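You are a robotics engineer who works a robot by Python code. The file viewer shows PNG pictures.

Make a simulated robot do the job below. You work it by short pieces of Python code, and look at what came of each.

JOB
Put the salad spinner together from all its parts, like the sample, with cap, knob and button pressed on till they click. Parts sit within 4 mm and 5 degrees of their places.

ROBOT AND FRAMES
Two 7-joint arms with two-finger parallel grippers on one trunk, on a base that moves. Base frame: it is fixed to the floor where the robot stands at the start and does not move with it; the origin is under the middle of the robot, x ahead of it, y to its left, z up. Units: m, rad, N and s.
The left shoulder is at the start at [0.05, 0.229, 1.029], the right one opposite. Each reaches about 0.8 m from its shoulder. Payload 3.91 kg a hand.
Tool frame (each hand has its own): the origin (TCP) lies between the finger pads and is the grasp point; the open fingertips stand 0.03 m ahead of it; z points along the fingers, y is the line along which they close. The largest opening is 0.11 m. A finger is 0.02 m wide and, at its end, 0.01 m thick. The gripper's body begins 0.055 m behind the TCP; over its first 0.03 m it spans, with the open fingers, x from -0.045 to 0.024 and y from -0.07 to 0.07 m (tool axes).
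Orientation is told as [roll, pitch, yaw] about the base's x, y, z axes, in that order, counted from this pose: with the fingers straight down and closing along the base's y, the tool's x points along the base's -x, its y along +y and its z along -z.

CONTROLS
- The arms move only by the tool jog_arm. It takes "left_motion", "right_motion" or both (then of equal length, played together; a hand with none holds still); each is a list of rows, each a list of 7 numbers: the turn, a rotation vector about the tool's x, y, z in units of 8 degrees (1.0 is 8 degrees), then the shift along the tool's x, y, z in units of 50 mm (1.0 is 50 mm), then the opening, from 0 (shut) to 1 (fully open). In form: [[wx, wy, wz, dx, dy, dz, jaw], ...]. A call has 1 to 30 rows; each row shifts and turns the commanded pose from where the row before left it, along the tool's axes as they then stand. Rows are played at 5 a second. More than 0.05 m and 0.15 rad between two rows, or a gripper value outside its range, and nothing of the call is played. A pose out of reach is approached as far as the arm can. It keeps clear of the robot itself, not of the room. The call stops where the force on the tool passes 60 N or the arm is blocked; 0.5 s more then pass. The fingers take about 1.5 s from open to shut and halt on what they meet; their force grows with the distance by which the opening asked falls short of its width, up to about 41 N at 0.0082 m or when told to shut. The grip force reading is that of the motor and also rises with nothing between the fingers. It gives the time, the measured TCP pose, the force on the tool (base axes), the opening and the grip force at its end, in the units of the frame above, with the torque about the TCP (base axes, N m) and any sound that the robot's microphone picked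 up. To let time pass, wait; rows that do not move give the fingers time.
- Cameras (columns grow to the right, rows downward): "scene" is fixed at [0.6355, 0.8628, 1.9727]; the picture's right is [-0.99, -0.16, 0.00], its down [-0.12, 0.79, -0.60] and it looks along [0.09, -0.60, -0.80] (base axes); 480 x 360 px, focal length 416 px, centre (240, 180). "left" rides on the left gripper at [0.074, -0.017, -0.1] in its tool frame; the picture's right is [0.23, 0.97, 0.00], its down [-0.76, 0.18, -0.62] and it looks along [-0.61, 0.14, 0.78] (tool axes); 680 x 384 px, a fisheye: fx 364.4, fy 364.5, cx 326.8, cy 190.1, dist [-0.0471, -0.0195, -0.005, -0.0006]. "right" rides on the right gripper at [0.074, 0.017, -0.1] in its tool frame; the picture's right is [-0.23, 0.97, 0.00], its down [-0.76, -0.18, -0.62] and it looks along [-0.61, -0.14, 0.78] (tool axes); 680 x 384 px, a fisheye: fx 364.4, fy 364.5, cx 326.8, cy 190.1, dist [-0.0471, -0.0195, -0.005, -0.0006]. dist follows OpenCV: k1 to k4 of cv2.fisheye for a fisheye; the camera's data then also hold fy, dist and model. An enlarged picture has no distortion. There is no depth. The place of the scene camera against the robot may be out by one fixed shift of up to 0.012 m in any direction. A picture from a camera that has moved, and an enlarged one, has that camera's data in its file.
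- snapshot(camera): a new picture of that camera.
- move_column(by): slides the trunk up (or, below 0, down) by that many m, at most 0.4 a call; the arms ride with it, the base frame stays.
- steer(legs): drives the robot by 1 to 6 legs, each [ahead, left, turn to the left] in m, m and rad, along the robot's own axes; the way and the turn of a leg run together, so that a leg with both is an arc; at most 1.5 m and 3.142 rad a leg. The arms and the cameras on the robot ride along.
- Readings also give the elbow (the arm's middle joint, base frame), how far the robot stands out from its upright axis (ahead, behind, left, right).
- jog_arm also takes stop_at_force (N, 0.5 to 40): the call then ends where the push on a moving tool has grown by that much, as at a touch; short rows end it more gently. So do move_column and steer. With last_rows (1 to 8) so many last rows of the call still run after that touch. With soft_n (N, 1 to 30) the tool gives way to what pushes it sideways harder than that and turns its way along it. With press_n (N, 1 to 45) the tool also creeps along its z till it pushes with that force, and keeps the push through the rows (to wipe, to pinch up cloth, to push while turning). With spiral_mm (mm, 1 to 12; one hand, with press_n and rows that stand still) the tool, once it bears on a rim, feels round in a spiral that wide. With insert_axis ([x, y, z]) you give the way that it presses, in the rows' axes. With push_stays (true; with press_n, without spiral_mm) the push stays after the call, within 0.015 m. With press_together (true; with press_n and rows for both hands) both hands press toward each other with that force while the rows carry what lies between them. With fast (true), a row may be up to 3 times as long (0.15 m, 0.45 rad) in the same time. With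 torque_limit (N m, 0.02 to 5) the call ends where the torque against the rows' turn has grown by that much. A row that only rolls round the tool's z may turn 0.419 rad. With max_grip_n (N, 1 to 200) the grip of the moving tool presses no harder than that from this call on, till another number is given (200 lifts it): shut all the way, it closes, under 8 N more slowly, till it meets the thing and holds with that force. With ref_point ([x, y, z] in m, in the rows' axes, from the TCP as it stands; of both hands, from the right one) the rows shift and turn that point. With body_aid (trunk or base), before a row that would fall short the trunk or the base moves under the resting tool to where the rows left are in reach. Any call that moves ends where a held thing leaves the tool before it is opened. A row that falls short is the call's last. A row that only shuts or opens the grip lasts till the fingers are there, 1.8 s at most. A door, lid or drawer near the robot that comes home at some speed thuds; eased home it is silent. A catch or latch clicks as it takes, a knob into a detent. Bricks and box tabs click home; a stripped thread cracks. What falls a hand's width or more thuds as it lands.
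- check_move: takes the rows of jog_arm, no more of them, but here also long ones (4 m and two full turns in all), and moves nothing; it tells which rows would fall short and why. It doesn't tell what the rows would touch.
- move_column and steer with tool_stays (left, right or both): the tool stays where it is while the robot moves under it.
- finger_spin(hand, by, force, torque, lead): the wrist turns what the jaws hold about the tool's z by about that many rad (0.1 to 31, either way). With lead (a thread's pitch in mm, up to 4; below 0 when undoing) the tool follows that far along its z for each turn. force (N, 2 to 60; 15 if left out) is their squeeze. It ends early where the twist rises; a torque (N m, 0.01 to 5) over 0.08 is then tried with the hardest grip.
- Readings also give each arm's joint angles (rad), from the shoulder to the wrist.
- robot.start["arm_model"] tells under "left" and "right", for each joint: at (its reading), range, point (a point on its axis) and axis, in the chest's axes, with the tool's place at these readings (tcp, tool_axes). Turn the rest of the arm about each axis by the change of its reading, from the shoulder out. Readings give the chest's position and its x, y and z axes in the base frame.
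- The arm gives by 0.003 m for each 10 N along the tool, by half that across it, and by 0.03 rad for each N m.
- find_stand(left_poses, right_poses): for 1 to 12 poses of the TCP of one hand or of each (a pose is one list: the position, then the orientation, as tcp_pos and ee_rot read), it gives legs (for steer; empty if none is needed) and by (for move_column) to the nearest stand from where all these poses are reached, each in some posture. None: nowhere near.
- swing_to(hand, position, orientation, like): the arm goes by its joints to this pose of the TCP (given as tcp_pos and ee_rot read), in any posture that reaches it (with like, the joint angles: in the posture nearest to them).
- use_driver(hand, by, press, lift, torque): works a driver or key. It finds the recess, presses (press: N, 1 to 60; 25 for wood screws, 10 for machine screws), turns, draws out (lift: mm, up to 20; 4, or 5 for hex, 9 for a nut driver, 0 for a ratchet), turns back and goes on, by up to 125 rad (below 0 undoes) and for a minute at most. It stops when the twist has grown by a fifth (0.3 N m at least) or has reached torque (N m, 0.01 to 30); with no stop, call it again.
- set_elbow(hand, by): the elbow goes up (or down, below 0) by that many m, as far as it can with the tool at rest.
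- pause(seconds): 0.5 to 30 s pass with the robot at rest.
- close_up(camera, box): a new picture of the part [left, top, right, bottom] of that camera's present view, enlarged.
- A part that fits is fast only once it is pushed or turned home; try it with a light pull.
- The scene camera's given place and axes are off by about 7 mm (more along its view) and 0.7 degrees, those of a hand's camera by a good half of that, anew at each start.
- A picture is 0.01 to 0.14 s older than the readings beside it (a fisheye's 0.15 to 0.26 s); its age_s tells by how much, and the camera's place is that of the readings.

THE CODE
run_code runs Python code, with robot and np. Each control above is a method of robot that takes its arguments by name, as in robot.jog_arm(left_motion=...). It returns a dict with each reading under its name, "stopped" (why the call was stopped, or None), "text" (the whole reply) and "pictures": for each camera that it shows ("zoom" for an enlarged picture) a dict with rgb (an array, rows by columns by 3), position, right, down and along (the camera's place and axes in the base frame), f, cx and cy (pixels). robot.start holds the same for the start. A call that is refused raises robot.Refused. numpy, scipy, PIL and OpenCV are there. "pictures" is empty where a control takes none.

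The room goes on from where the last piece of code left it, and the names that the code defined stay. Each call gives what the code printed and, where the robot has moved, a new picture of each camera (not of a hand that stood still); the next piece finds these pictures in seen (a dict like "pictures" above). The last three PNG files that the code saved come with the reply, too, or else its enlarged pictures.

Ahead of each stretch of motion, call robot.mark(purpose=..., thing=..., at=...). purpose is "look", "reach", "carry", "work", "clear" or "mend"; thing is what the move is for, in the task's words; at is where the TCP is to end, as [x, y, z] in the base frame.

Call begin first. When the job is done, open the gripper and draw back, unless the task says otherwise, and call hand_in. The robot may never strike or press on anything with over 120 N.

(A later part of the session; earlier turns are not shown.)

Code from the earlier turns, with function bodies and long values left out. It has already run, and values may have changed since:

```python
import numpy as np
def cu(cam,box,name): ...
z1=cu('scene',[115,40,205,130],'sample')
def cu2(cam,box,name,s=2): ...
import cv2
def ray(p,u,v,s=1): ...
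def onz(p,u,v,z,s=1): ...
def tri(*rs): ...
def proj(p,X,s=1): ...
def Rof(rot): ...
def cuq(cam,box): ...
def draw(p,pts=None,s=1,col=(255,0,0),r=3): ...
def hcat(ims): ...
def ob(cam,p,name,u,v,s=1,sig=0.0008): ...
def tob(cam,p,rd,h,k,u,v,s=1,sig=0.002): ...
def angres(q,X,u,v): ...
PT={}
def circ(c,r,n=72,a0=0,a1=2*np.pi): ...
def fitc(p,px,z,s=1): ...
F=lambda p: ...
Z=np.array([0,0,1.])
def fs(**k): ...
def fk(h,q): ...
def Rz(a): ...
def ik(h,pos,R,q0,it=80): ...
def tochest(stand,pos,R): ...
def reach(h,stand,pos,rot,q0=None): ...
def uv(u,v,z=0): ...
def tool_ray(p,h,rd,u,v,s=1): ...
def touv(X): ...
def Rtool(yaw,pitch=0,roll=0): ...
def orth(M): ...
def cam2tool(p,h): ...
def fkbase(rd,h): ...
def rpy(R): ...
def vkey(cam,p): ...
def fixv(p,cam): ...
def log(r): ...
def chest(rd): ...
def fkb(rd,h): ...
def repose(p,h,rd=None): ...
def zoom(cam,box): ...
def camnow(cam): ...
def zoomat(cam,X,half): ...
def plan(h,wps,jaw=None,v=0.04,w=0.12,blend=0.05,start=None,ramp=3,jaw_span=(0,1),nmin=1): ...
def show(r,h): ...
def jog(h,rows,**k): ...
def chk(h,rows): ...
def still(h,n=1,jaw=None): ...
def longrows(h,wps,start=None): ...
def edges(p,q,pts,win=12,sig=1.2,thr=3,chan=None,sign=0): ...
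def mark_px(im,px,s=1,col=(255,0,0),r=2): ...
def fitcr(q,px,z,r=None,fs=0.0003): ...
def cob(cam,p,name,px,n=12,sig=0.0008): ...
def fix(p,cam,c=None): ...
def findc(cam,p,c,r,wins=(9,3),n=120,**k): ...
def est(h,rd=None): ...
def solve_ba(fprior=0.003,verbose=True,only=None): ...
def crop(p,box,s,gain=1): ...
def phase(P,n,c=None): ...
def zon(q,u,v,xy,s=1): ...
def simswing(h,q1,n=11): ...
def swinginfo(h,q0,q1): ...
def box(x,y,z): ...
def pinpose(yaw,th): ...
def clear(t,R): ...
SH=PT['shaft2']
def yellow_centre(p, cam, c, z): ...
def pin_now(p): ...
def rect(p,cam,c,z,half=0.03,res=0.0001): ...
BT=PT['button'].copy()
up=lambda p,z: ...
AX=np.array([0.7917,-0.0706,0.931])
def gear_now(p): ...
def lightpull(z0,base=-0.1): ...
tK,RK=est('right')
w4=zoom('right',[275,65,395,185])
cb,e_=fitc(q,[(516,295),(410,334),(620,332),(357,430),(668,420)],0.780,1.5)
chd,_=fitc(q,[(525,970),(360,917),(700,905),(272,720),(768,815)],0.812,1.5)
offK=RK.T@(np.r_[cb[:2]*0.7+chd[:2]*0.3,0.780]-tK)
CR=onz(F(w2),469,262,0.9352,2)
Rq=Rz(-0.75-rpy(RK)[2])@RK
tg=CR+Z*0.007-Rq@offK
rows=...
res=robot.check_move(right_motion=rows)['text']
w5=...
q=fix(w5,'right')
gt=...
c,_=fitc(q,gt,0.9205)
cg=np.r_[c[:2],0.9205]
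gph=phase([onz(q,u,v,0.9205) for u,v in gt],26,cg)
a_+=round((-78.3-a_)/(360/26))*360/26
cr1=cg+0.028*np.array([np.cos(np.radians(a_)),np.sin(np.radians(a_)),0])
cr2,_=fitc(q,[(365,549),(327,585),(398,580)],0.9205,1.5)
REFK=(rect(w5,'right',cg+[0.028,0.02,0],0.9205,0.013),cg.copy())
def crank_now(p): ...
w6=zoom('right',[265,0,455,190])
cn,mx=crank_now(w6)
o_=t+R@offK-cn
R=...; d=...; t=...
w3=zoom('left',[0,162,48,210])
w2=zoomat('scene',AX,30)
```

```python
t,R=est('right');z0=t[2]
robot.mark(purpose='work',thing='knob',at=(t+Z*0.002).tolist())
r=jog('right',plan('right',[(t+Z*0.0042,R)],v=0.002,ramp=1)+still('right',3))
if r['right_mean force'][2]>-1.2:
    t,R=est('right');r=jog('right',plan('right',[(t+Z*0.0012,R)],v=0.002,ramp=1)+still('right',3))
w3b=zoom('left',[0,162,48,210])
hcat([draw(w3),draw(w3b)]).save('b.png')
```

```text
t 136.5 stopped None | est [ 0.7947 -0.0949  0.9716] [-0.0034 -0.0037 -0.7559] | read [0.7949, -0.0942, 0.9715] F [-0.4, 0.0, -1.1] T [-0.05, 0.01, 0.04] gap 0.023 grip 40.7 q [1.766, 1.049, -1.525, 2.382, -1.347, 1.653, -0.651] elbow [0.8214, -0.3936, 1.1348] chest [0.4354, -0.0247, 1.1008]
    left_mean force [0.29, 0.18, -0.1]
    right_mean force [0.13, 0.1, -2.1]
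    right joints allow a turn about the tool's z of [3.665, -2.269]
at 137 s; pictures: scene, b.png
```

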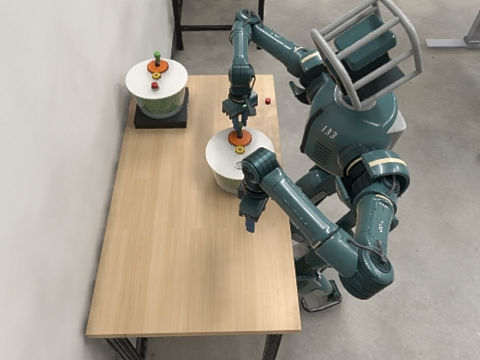

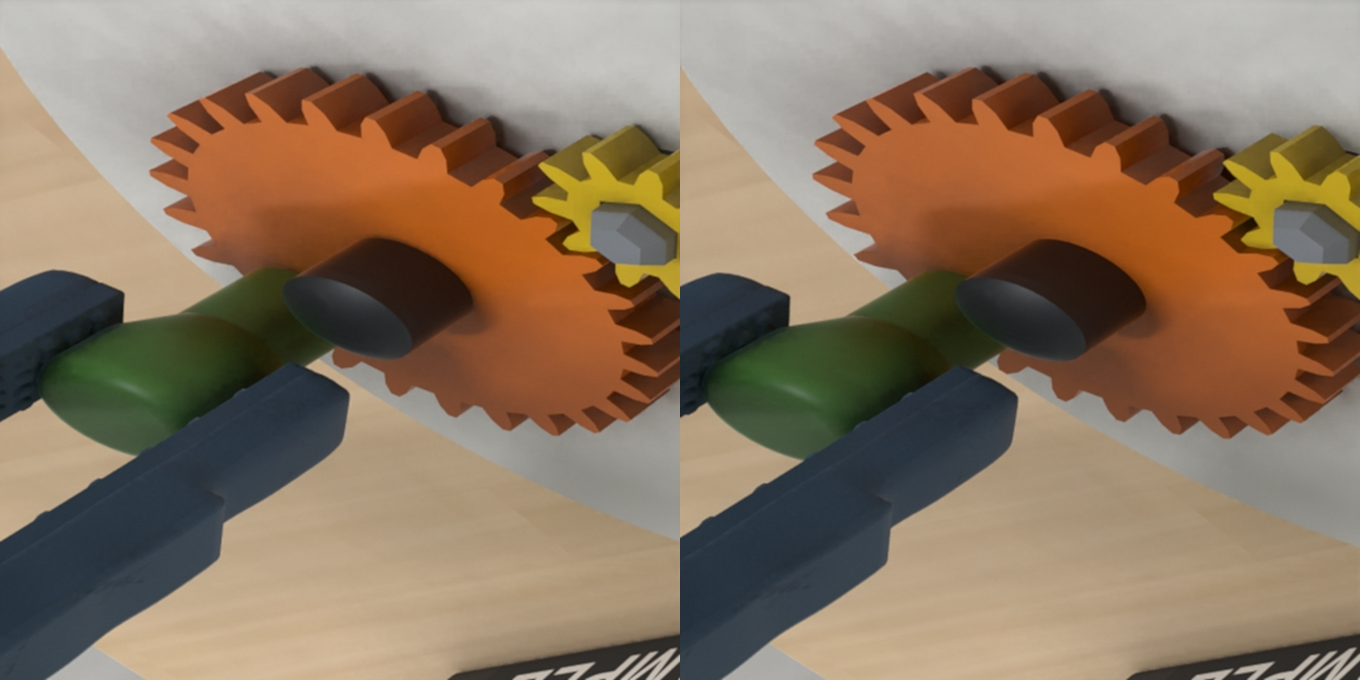

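```python
t,R=est('right');x0_=zoomat('right',BT,25)
robot.mark(purpose='clear',thing='knob',at=(t+Z*0.04).tolist())
r=jog('right',plan('right',[(t-Z*0.002,R)],v=0.002,ramp=1)+still('right',1,0.036))
t,R=est('right');gb_=np.r_[BT[:2],0.8195];Rk=Rtool(-0.75)
robot.mark(purpose='reach',thing='button',at=gb_.tolist())
rows=plan('right',[(t+Z*0.045,R),(np.array([0.825,-0.2,0.995]),Rk),(np.array([0.81,-0.33,0.92]),Rk),(gb_+Z*0.065,Rk),(gb_+Z*0.02,Rk)],jaw=0.045,v=0.035,blend=0.04);res=robot.check_move(right_motion=rows)['text'];print(res)
if 'every row' in res:
    r=jog('right',rows+still('right',2,0.045))
    x1=zoomat('right',BT-Z*0.006,60);x2=zoomat('scene',SH,36);x3=zoomat('left',PT['ring2'],30)
    hcat([draw(fix(x1,'right'),[BT],1.5),draw(fix(x0_,'right'),[BT])]).save('a.png');hcat([draw(x3),draw(x2,None,2)]).save('b.png')
```

```text
t 137.4 stopped None | est [ 0.7952 -0.0957  0.9691] [-0.0032 -0.0028 -0.7567] | read [0.7957, -0.0951, 0.9697] F [0.0, -0.4, -0.1] T [0.03, 0.02, 0.01] gap 0.0364 grip 0.1 q [1.759, 1.054, -1.529, 2.384, -1.356, 1.648, -0.654] elbow [0.8231, -0.3914, 1.1326] chest [0.4353, -0.0248, 1.1008]
    right joints allow a turn about the tool's z of [3.665, -2.269]
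every row is in reach
t 140.9 stopped None | est [ 0.7303 -0.4094  0.8389] [ 0.0032  0.0017 -0.7438] | read [0.7307, -0.4094, 0.8386] F [-0.6, 1.0, 0.3] T [0.02, 0.0, -0.01] gap 0.0449 grip 0.2 q [1.644, 2.431, -1.897, 2.393, -1.812, 1.422, -2.018] elbow [0.4488, -0.5032, 1.0778] chest [0.4353, -0.0247, 1.1009]
    left_mean force [-0.14, -0.01, -0.28]
    right_mean force [-0.3, 0.29, 0.04]
    right joints allow a turn about the tool's z of [5.061, -1.047]
at 141 s; pictures: scene, right, a.png, b.png
```

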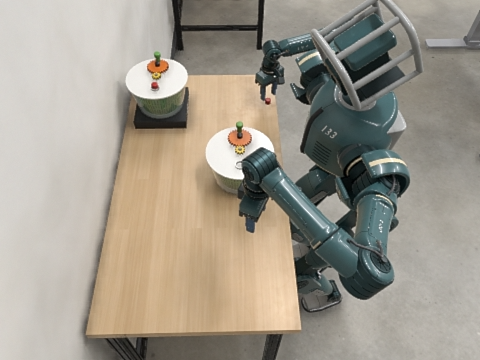

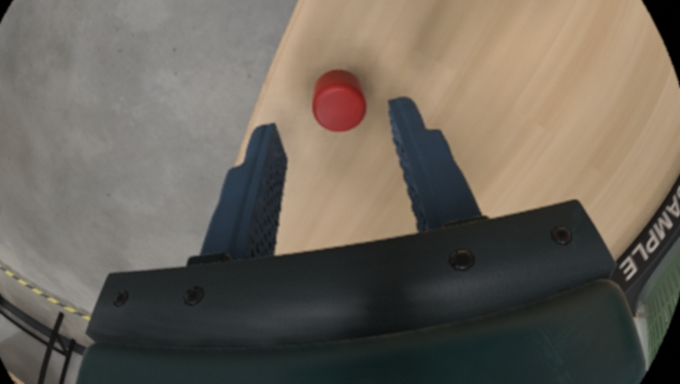

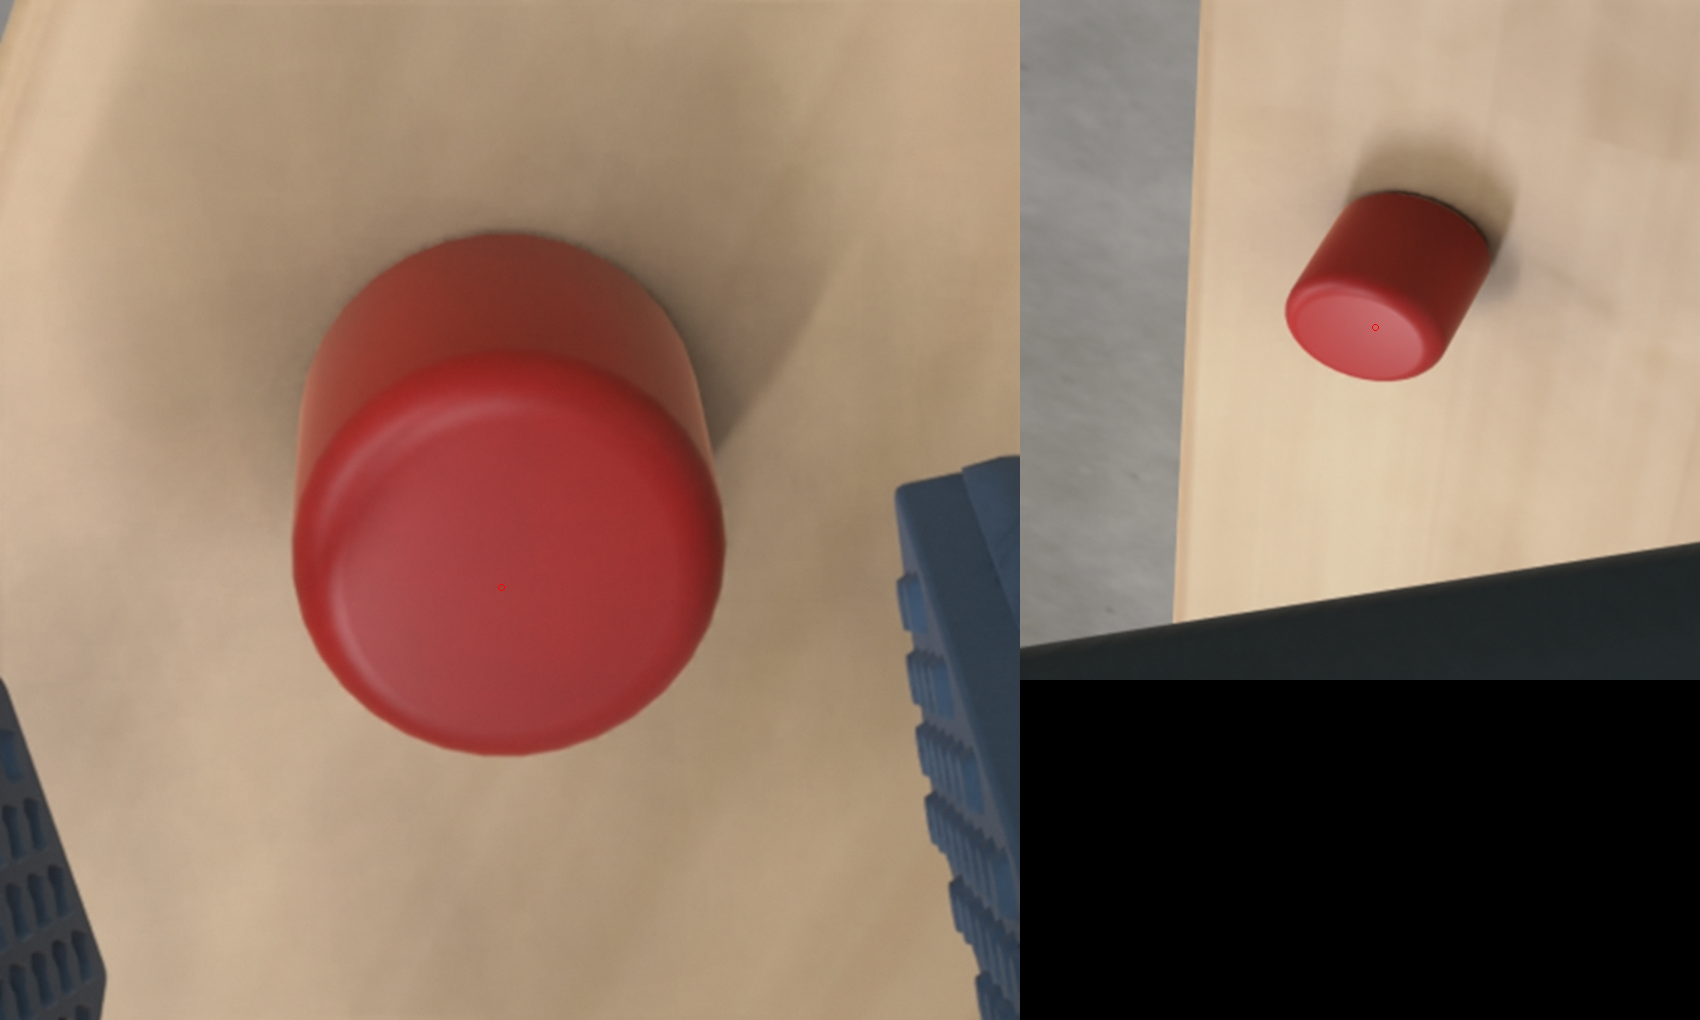

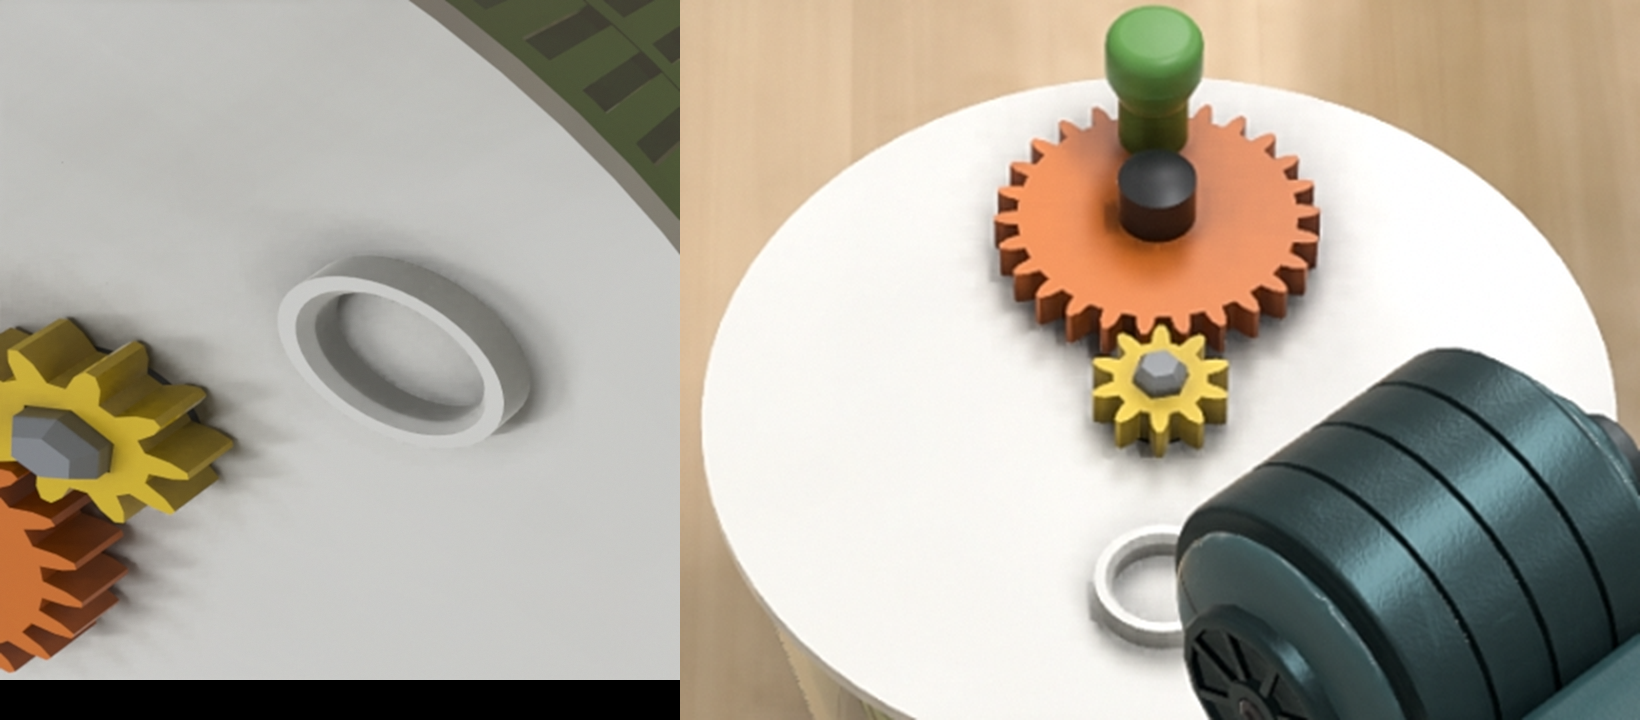

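```python
q=fix(x1,'right');X,e_=tri(ray(q,508,576,1.5),ray(fix(x0_,'right'),341,335));print(X,e_)
cb,_=fitc(q,[(505,233),(350,302),(655,298),(308,385),(697,380)],0.781,1.5);chd,_=fitc(q,[(292,550),(726,545),(508,756),(360,700),(660,695)],X[2]-0.002,1.5);print(cb,chd)
gb_=np.r_[(cb[:2]+chd[:2])/2,0.8192]
r=jog('right',plan('right',[(gb_,Rk)],v=0.005,ramp=1,jaw=0.036),stop_at_force=4);print(gb_)
t,R=est('right')
if 0.8182<t[2]<0.822:
    r=jog('right',still('right',2,0.0))
tB,RB=est('right');x4=zoom('right',[275,65,395,185]);draw(x4,None,1.5).save('a.png')
```

```text
[ 0.7284 -0.4035  0.8008] [np.float64(4.583208508093795e-05), np.float64(4.583208508096153e-05)]
[ 0.7287 -0.4035  0.0119] [ 0.7286 -0.4036  0.0119]
t 142.6 stopped None | est [ 0.7293 -0.4017  0.8201] [-0.0046 -0.0047 -0.7547] | read [0.7294, -0.4019, 0.8208] F [-0.4, -0.4, -0.1] T [0.01, -0.05, 0.02] gap 0.0351 grip 0.1 q [1.604, 2.389, -1.974, 2.398, -1.88, 1.339, -1.944] elbow [0.4555, -0.5081, 1.0848] chest [0.4353, -0.0247, 1.1008]
    right joints allow a turn about the tool's z of [5.061, -1.047]
[ 0.7286 -0.4035  0.8192]
t 143.4 stopped None | est [ 0.7293 -0.4017  0.8201] [-0.0046 -0.0047 -0.7547] | read [0.7294, -0.4019, 0.8208] F [0.8, -0.5, 0.5] T [0.03, 0.0, 0.02] gap 0.0218 grip 40.6 q [1.604, 2.389, -1.974, 2.398, -1.88, 1.339, -1.944] elbow [0.4555, -0.5081, 1.0848] chest [0.4353, -0.0247, 1.1008]
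    left_mean force [0.16, 0.19, -0.12]
    right_mean force [-0.04, -0.02, 0.13]
    right joints allow a turn about the tool's z of [5.061, -1.047]
at 143 s; pictures: scene, right, a.png
```

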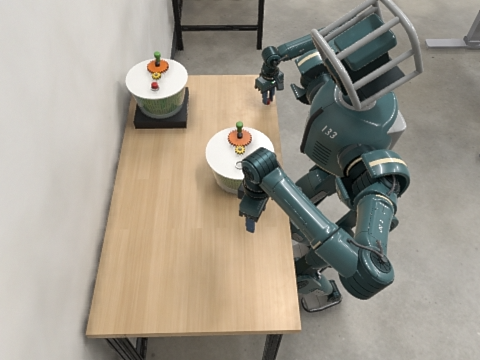

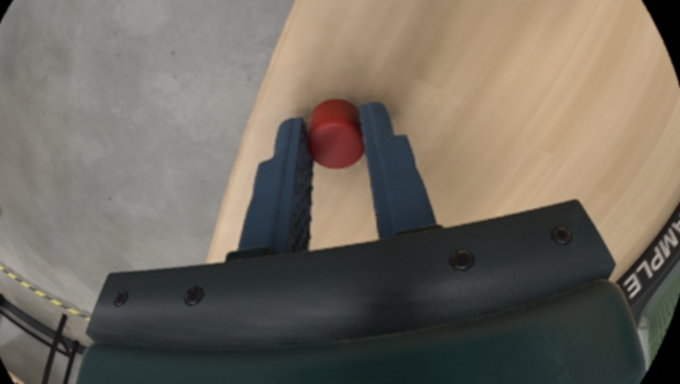

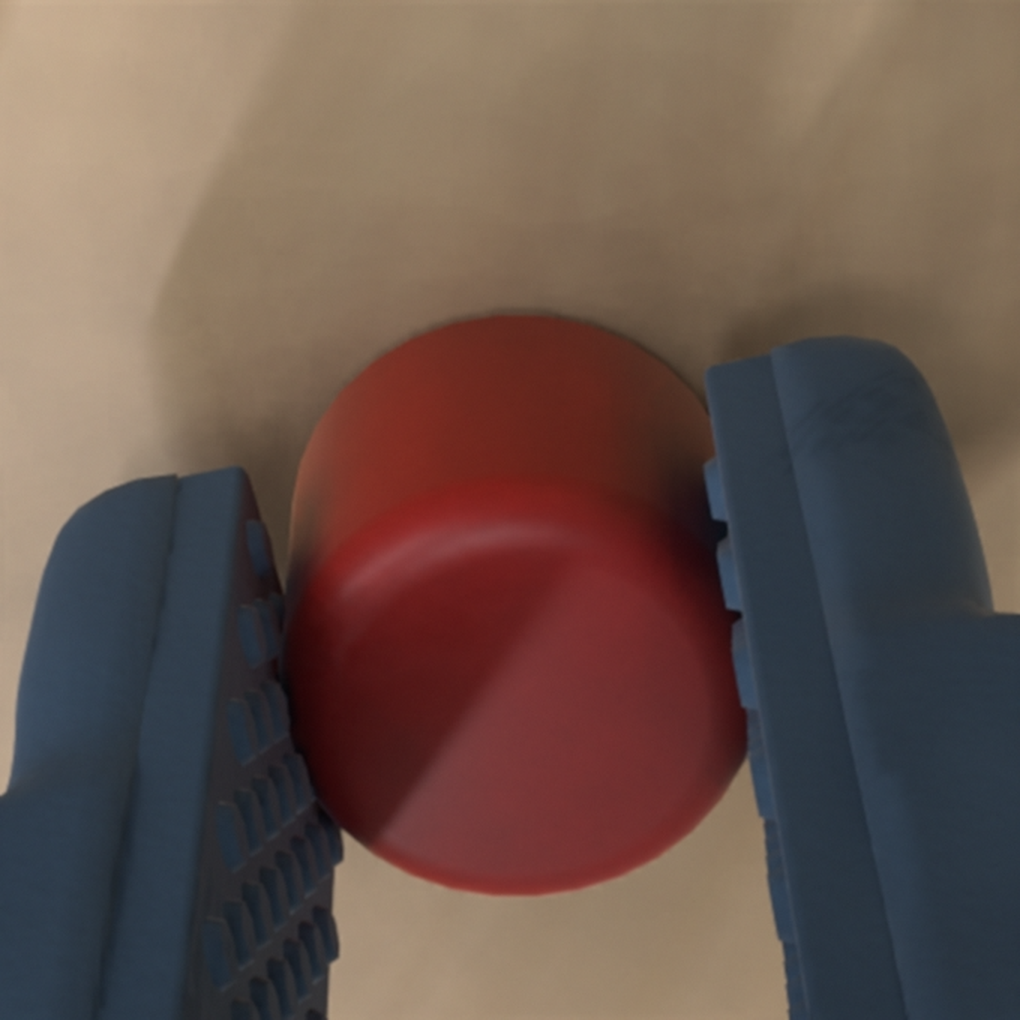

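```python
q=fix(x4,'right');cb,e_=fitc(q,[(520,315),(380,357),(660,358),(310,437),(704,404)],0.781,1.5);chd,_=fitc(q,[(515,896),(380,857),(660,853),(315,790),(738,770)],0.7988,1.5);print(cb,e_,chd)
offB=RB.T@(np.r_[(cb[:2]+chd[:2])/2,0.780]-tB);print(offB)
RG2=np.array([0.7703,0.0422,0.9157])
Rq=Rz(-0.55-rpy(RB)[2])@RB
tg=RG2+Z*0.008-Rq@offB
robot.mark(purpose='carry',thing='button',at=(tg-Z*0.015).tolist())
rows=plan('right',[(tB+Z*0.055,RB),(np.array([0.81,-0.33,0.93]),RB),(np.array([0.84,-0.2,1.02]),Rq),(np.r_[tg[:2],1.025],Rq),(tg+Z*0.004,Rq)],v=0.035,blend=0.045)+plan('right',[(tg,Rq)],v=0.002,ramp=1,start=(tg+Z*0.004,Rq))
res=robot.check_move(right_motion=rows)['text'];print(len(rows),res)
if 'every row' in res and len(rows)<=28:
    r=jog('right',rows+still('right',2));print(tg)
    t,R=est('right');x5=zoom('right',[265,50,405,190]);print('button foot',t+R@offB)
    x3=zoomat('left',PT['ring2'],30);x2=zoomat('scene',SH,36)
    draw(fix(x5,'right'),np.r_[circ(RG2,0.0167,24)],1.5).save('a.png');hcat([draw(x3),draw(x2,None,2)]).save('b.png')
```

```text
[ 0.7304 -0.403   0.0122] 5.638320788831086e-05 [ 0.7306 -0.4033  0.0116]
[-0.0016 -0.      0.0401]
23 every row is in reach
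t 148.5 stopped None | est [0.7677 0.0445 0.9667] [ 0.0007  0.0008 -0.5457] | read [0.7677, 0.0443, 0.9662] F [0.4, 0.4, 0.5] T [-0.02, 0.02, -0.01] gap 0.0218 grip 40.7 q [1.714, 0.51, -1.515, 2.121, -1.398, 1.611, -0.586] elbow [0.8729, -0.2372, 1.1409] chest [0.4353, -0.0248, 1.1003]
    left_mean force [-0.28, 0.03, -0.06]
    right_mean force [0.61, -0.05, 0.16]
    right joints allow a turn about the tool's z of [3.665, -2.443]
[0.7689 0.0433 0.9638]
button foot [0.769  0.0436 0.9265]
at 149 s; pictures: scene, right, a.png, b.png
```

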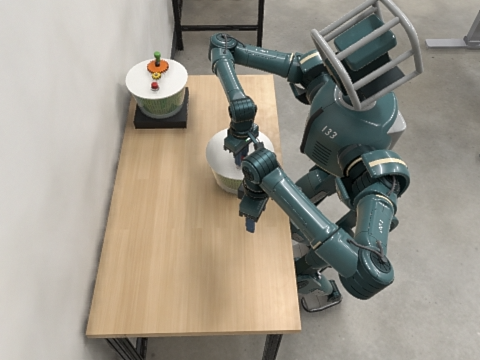

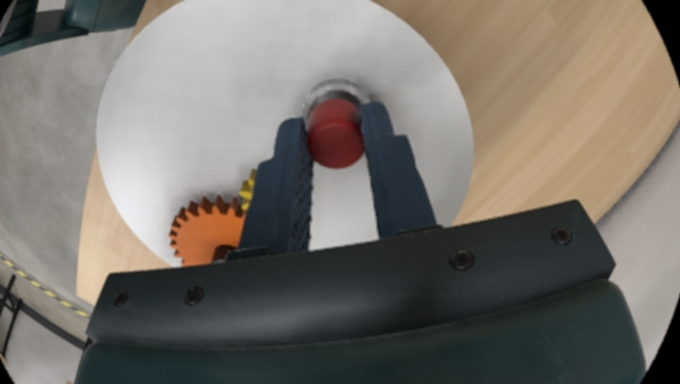

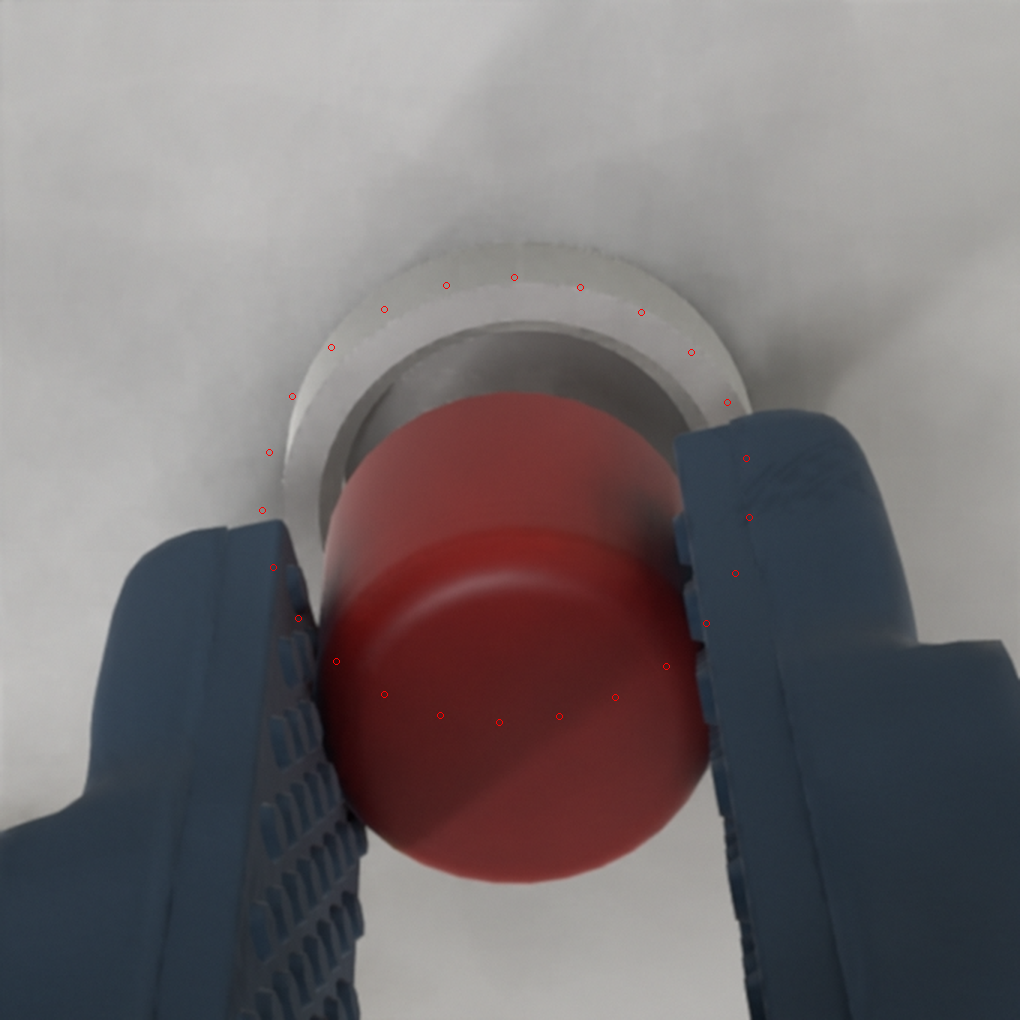

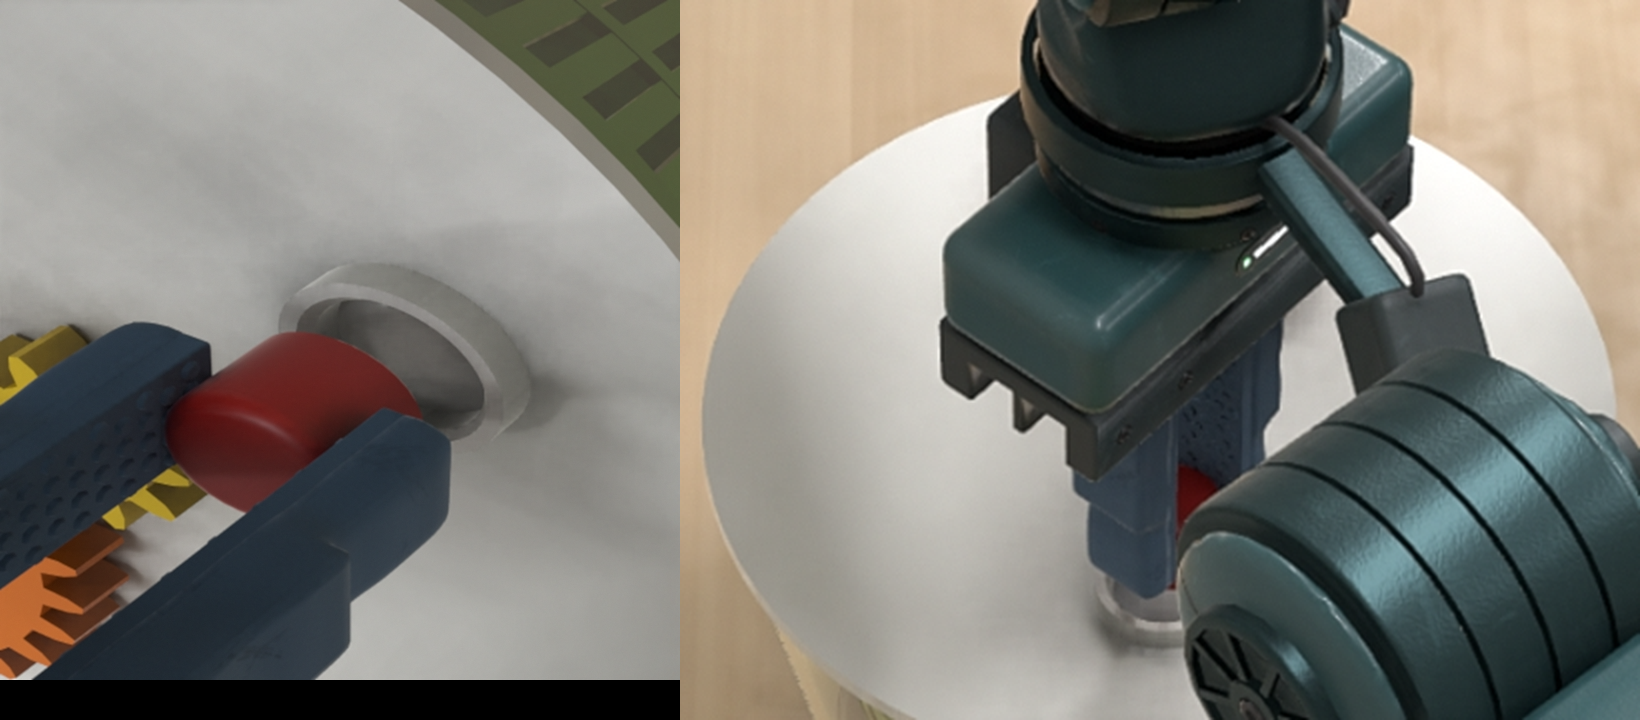

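```python
t,R=est('right');q=fix(x5,'right')
c,e_=fitc(q,[(525,321),(400,358),(335,435),(319,500),(640,355),(703,422)],0.9157,1.5);print(c,e_)
e,cr,rr=findc('right',x5,np.r_[c[:2],0.9157],c[2],wins=(4,3),n=90,sign=1,thr=2)
d=np.r_[(cr-(t+R@offB))[:2],0];print(d)
r=jog('right',plan('right',[(t+d*0.8-Z*0.003,R),(t+d*0.8-Z*0.0085,R)],v=0.002,ramp=1,blend=0.001)+still('right',2))
t,R=est('right');x6=zoom('right',[265,50,405,190])
e,cr2,rr2=findc('right',x6,cr,rr,wins=(12,4),n=90,sign=1,thr=2,chan=[0,1,0]);print('offset',t+R@offB-cr2)
x3=zoomat('left',PT['ring2'],30)
hcat([mark_px(draw(x6,None,1.5),e,1.5,col=(0,255,0)),draw(x3)]).save('a.png')
```

```text
[0.771  0.0429 0.0138] 5.482814475877597e-05
right circle [0.7714 0.0428 0.9157] 0.0141 46
[ 0.0023 -0.0008  0.    ]
t 150.0 stopped None | est [0.7691 0.0441 0.9584] [ 0.0003  0.0009 -0.5455] | read [0.7685, 0.0443, 0.9586] F [-0.2, 0.5, -0.2] T [-0.01, -0.02, 0.0] gap 0.0218 grip 41.0 q [1.698, 0.515, -1.529, 2.124, -1.421, 1.6, -0.59] elbow [0.8767, -0.2362, 1.1344] chest [0.4353, -0.0247, 1.1003]
    left_mean force [0.35, 0.34, -0.22]
    right_mean force [-0.01, 0.04, 0.11]
    right joints allow a turn about the tool's z of [3.665, -2.443]
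right circle [0.7714 0.0428 0.9157] 0.0142 40
offset [-0.001   0.0004  0.0026]
at 150 s; pictures: scene, right, a.png
```

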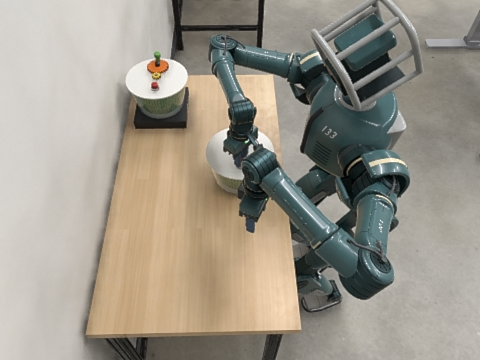

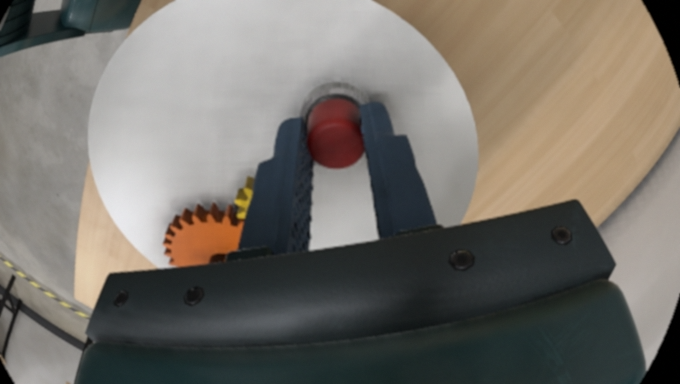

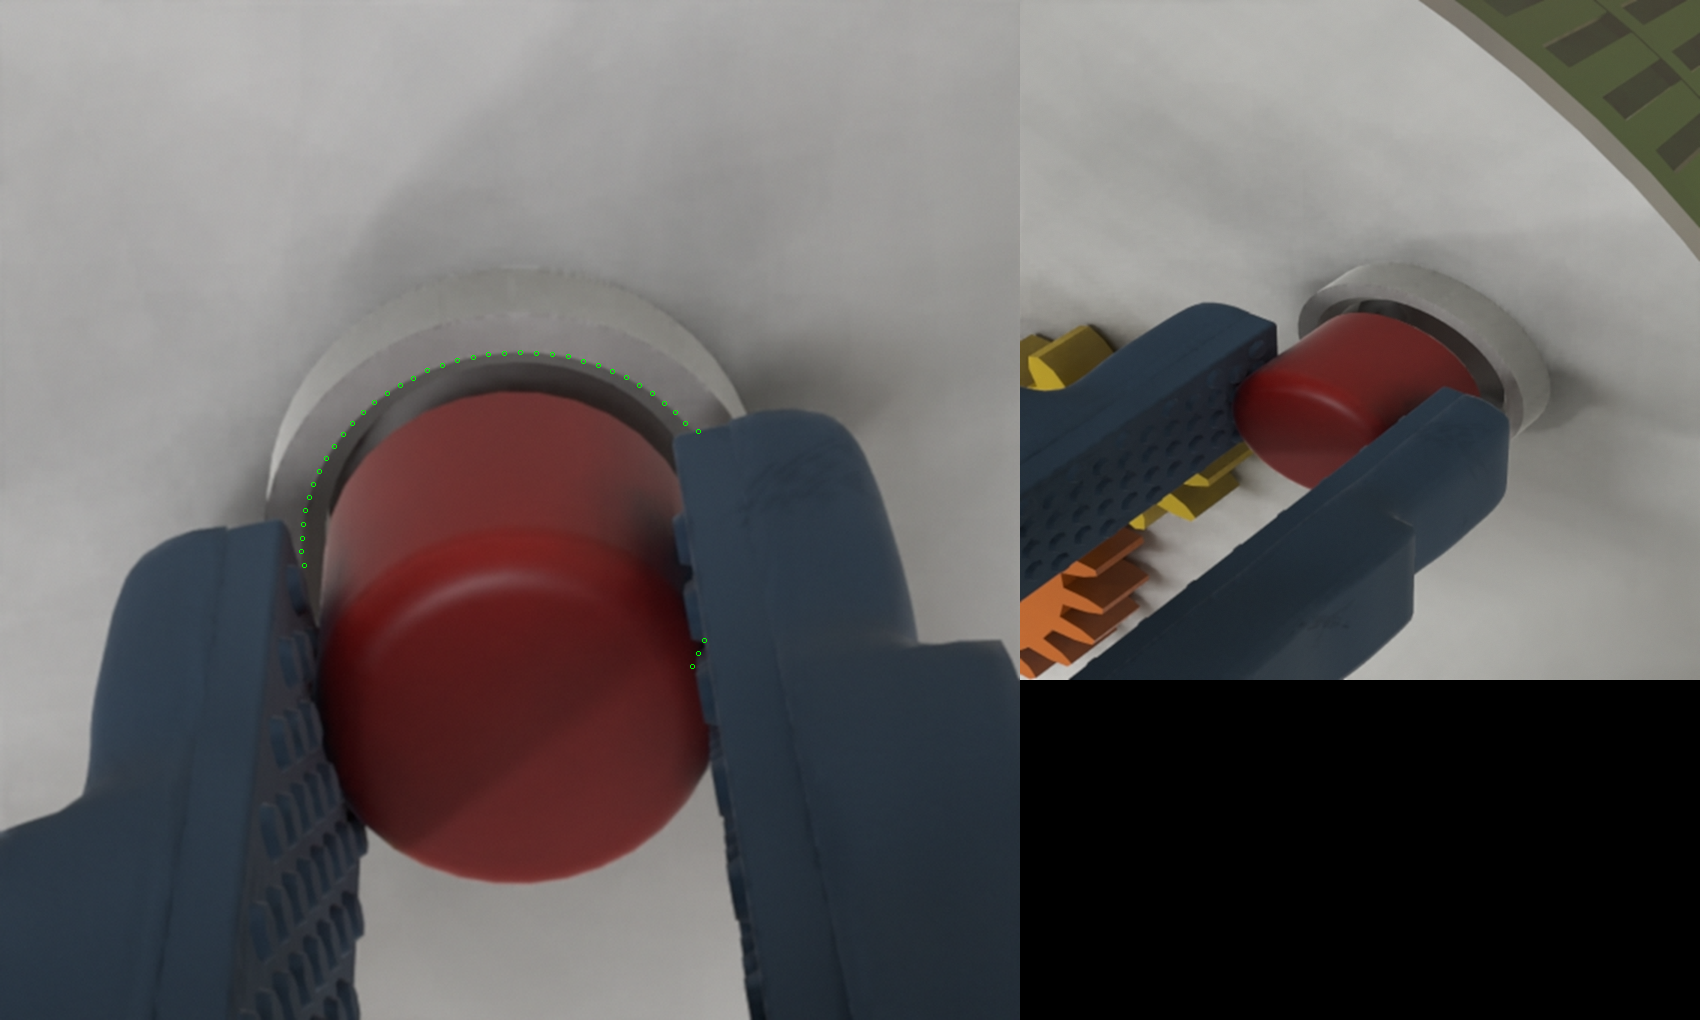

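```python
t,R=est('right');d=np.array([0.0007,-0.0003,0])
r=jog('right',plan('right',[(t+d-Z*0.0012,R),(t+d-Z*0.012,R)],v=0.0015,ramp=1,blend=0.0004),stop_at_force=6)
t,R=est('right');ft=t+R@offB;print('button foot',ft)
heard=r.get('heard')
if not heard and ft[2]<0.9118:
    robot.mark(purpose='work',thing='button',at=(t-Z*0.001).tolist())
    r=jog('right',still('right',5),press_n=15);t,R=est('right');print('button foot',t+R@offB)
x6=zoom('right',[265,50,405,190]);x3=zoomat('left',PT['ring2'],30)
hcat([draw(x6),draw(x3)]).save('a.png')
```

```text
t 152.4 stopped stopped in row 9 (right hand): the force on the tool changed by as much as was asked; the commanded pose now lies on the row's line, as far along as the tool got | est [0.7706 0.0431 0.9494] [-0.0016 -0.0038 -0.5462] | read [0.7703, 0.0427, 0.9487] F [-0.6, 0.3, -0.4] T [-0.02, 0.02, -0.02] gap 0.0218 grip 40.9 q [1.698, 0.517, -1.56, 2.126, -1.438, 1.578, -0.593] elbow [0.8763, -0.2368, 1.1319] chest [0.4353, -0.0247, 1.1008]
    right joints allow a turn about the tool's z of [3.665, -2.269]
    heard snap
    stopped in row 9 (right hand) the force on the tool changed by as much as was asked; the commanded pose now lies on the row's line, as far along as the tool got
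button foot [0.7721 0.0421 0.9093]
at 152 s; pictures: scene, right, a.png
```

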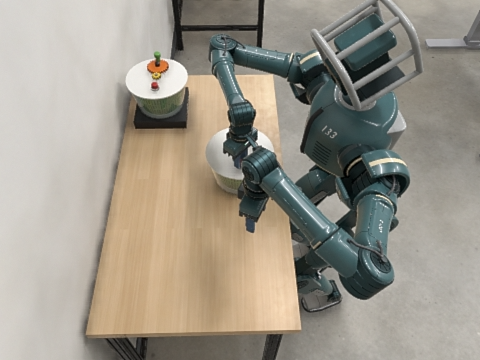

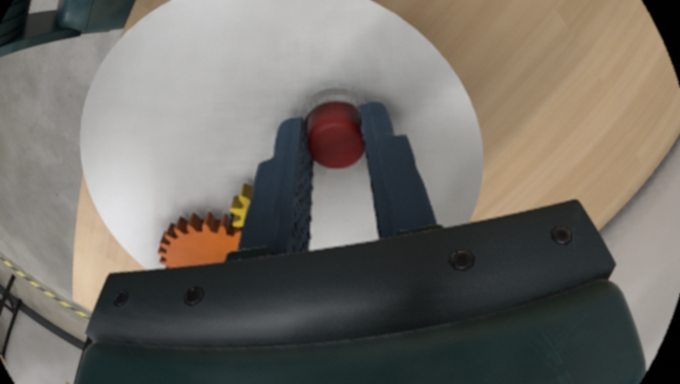

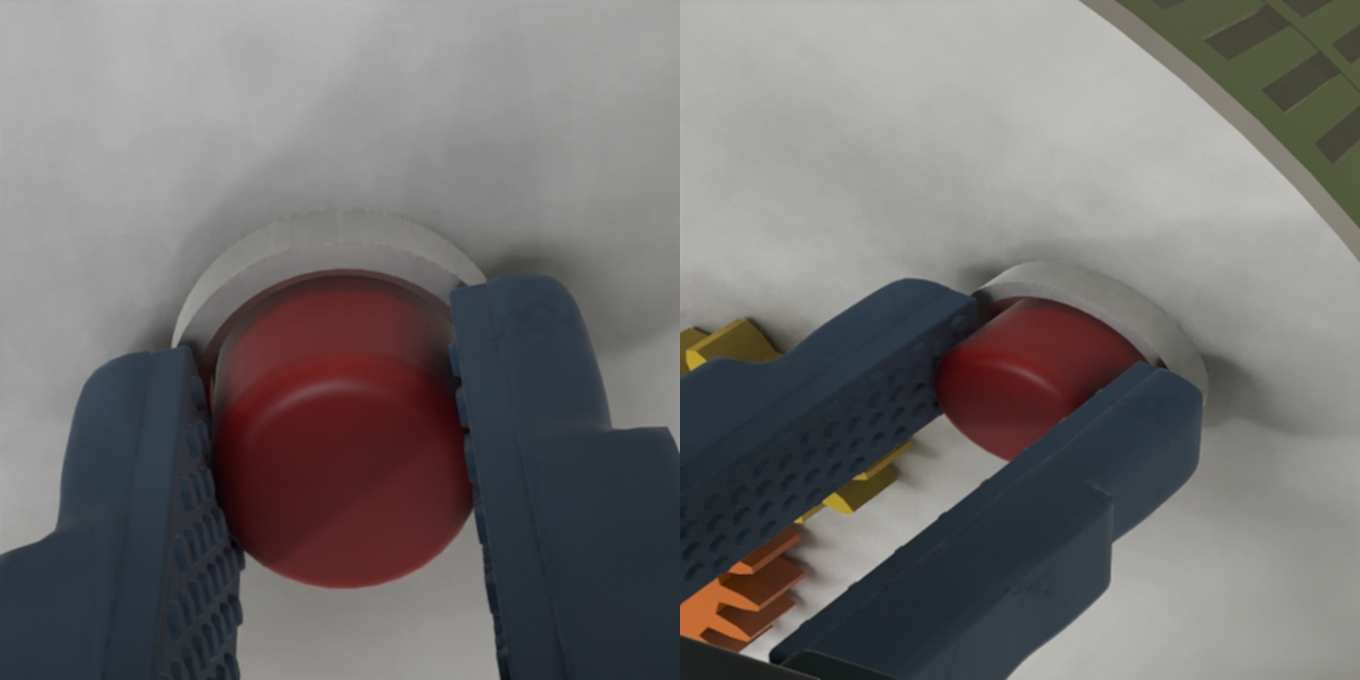

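```python
t,R=est('right')
robot.mark(purpose='work',thing='button',at=(t+Z*0.002).tolist())
r=jog('right',plan('right',[(t+Z*0.0018,R)],v=0.002,ramp=1)+still('right',3))
x6b=zoom('right',[265,50,405,190]);x3b=zoomat('left',PT['ring2'],30)
hcat([draw(x6b),draw(x3b)]).save('a.png')
```

```text
t 153.3 stopped None | est [0.7713 0.0418 0.9502] [ 0.0005 -0.0002 -0.5463] | read [0.7722, 0.0418, 0.9497] F [-0.6, 0.6, -2.6] T [0.12, 0.02, 0.02] gap 0.0218 grip 40.5 q [1.698, 0.524, -1.557, 2.131, -1.436, 1.578, -0.595] elbow [0.8788, -0.2411, 1.1337] chest [0.4353, -0.0247, 1.1009]
    left_mean force [0.02, -0.12, 0.18]
    right_mean force [-0.29, 0.31, -1.91]
    right joints allow a turn about the tool's z of [3.665, -2.269]
at 153 s; pictures: scene, a.png
```

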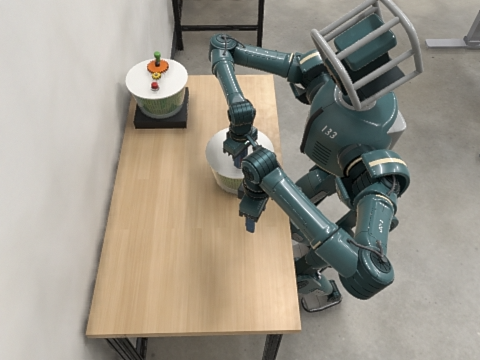

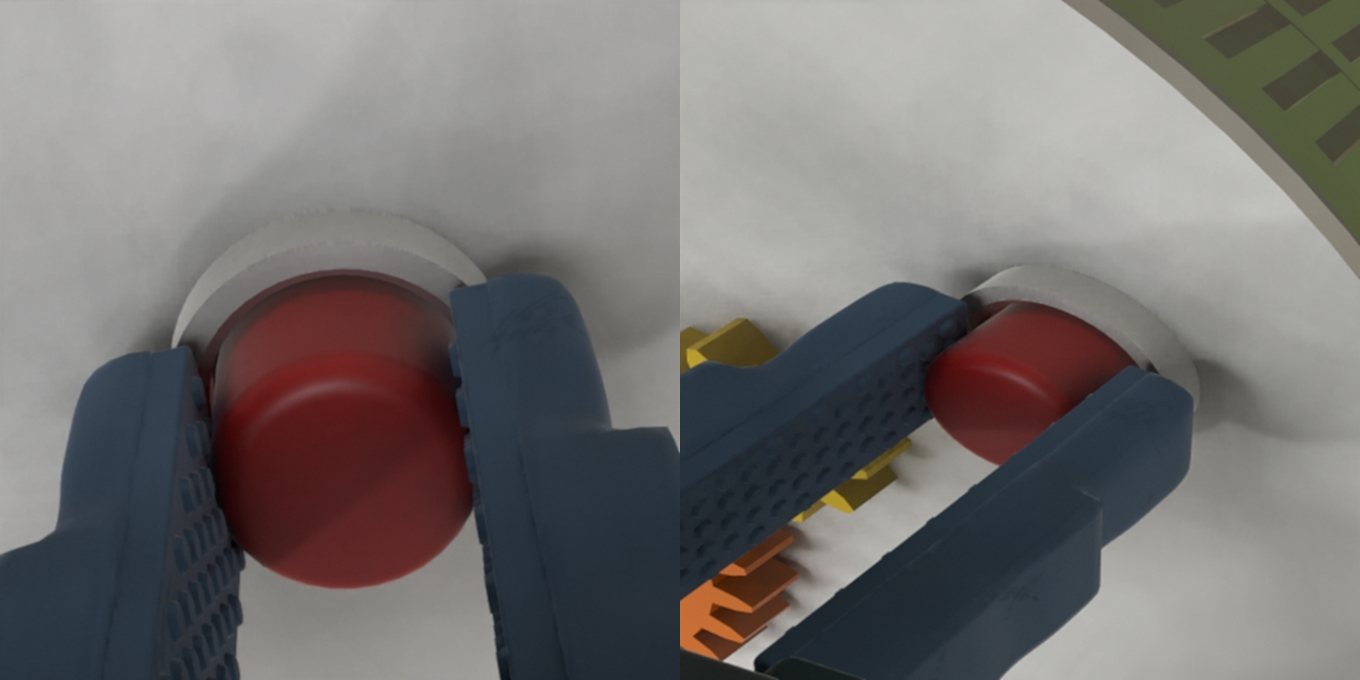

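```python
t,R=est('right');end=np.array([0.765,-0.04,1.13])
robot.mark(purpose='clear',thing='button',at=end.tolist())
r=jog('right',plan('right',[(t-Z*0.0018,R)],v=0.002,ramp=1)+still('right',1,0.036))
t,R=est('right')
rows=plan('right',[(t+Z*0.09,R),(end,Rtool(-0.1))],jaw=0.11,v=0.03,blend=0.04,jaw_span=(0.4,1));res=robot.check_move(right_motion=rows)['text'];print(res)
if 'every row' in res: r=jog('right',rows+still('right',3,0.11))
y1=zoom('right',[230,0,490,150]);y2=zoom('left',[0,60,150,230]);y3=zoom('scene',[198,116,282,179]);y4=zoom('scene',[115,40,205,130])
hcat([draw(y1,None,1.3),draw(y2,None,1.3)]).save('a.png');hcat([draw(y3,None,2),draw(y4,None,2)]).save('b.png')
print('sample shift',cv2.phaseCorrelate(cv2.cvtColor(z1['rgb'],cv2.COLOR_RGB2GRAY).astype(float)[60:340,110:350],cv2.cvtColor(y4['rgb'],cv2.COLOR_RGB2GRAY).astype(float)[60:340,110:350]))
```

```text
t 154.0 stopped None | est [0.7718 0.0419 0.9502] [ 0.0008 -0.0001 -0.5475] | read [0.7723, 0.0418, 0.9497] F [0.8, 1.0, -0.4] T [0.02, 0.02, 0.01] gap 0.0354 grip 0.0 q [1.698, 0.524, -1.557, 2.129, -1.436, 1.578, -0.595] elbow [0.8788, -0.2411, 1.1337] chest [0.4353, -0.0247, 1.1009]
    right joints allow a turn about the tool's z of [3.665, -2.269]
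every row is in reach
t 156.5 stopped None | est [ 0.7617 -0.038   1.1293] [-0.0034 -0.0011 -0.0945] | read [0.7619, -0.0389, 1.1285] F [0.2, -0.6, 0.2] T [-0.01, 0.0, 0.02] gap 0.1099 grip 0.1 q [2.103, 0.724, -1.347, 2.082, -0.918, 1.843, -1.159] elbow [0.8337, -0.3151, 1.2268] chest [0.4367, -0.0246, 1.0995]
    left_mean force [-0.05, -0.1, 0.05]
    right_mean force [-0.04, -0.02, 0.14]
    right joints allow a turn about the tool's z of [4.712, -1.92]
sample shift ((0.003729520519115681, -0.007352980142485421), 0.9783058250381778)
at 157 s; pictures: scene, right, a.png, b.png
```

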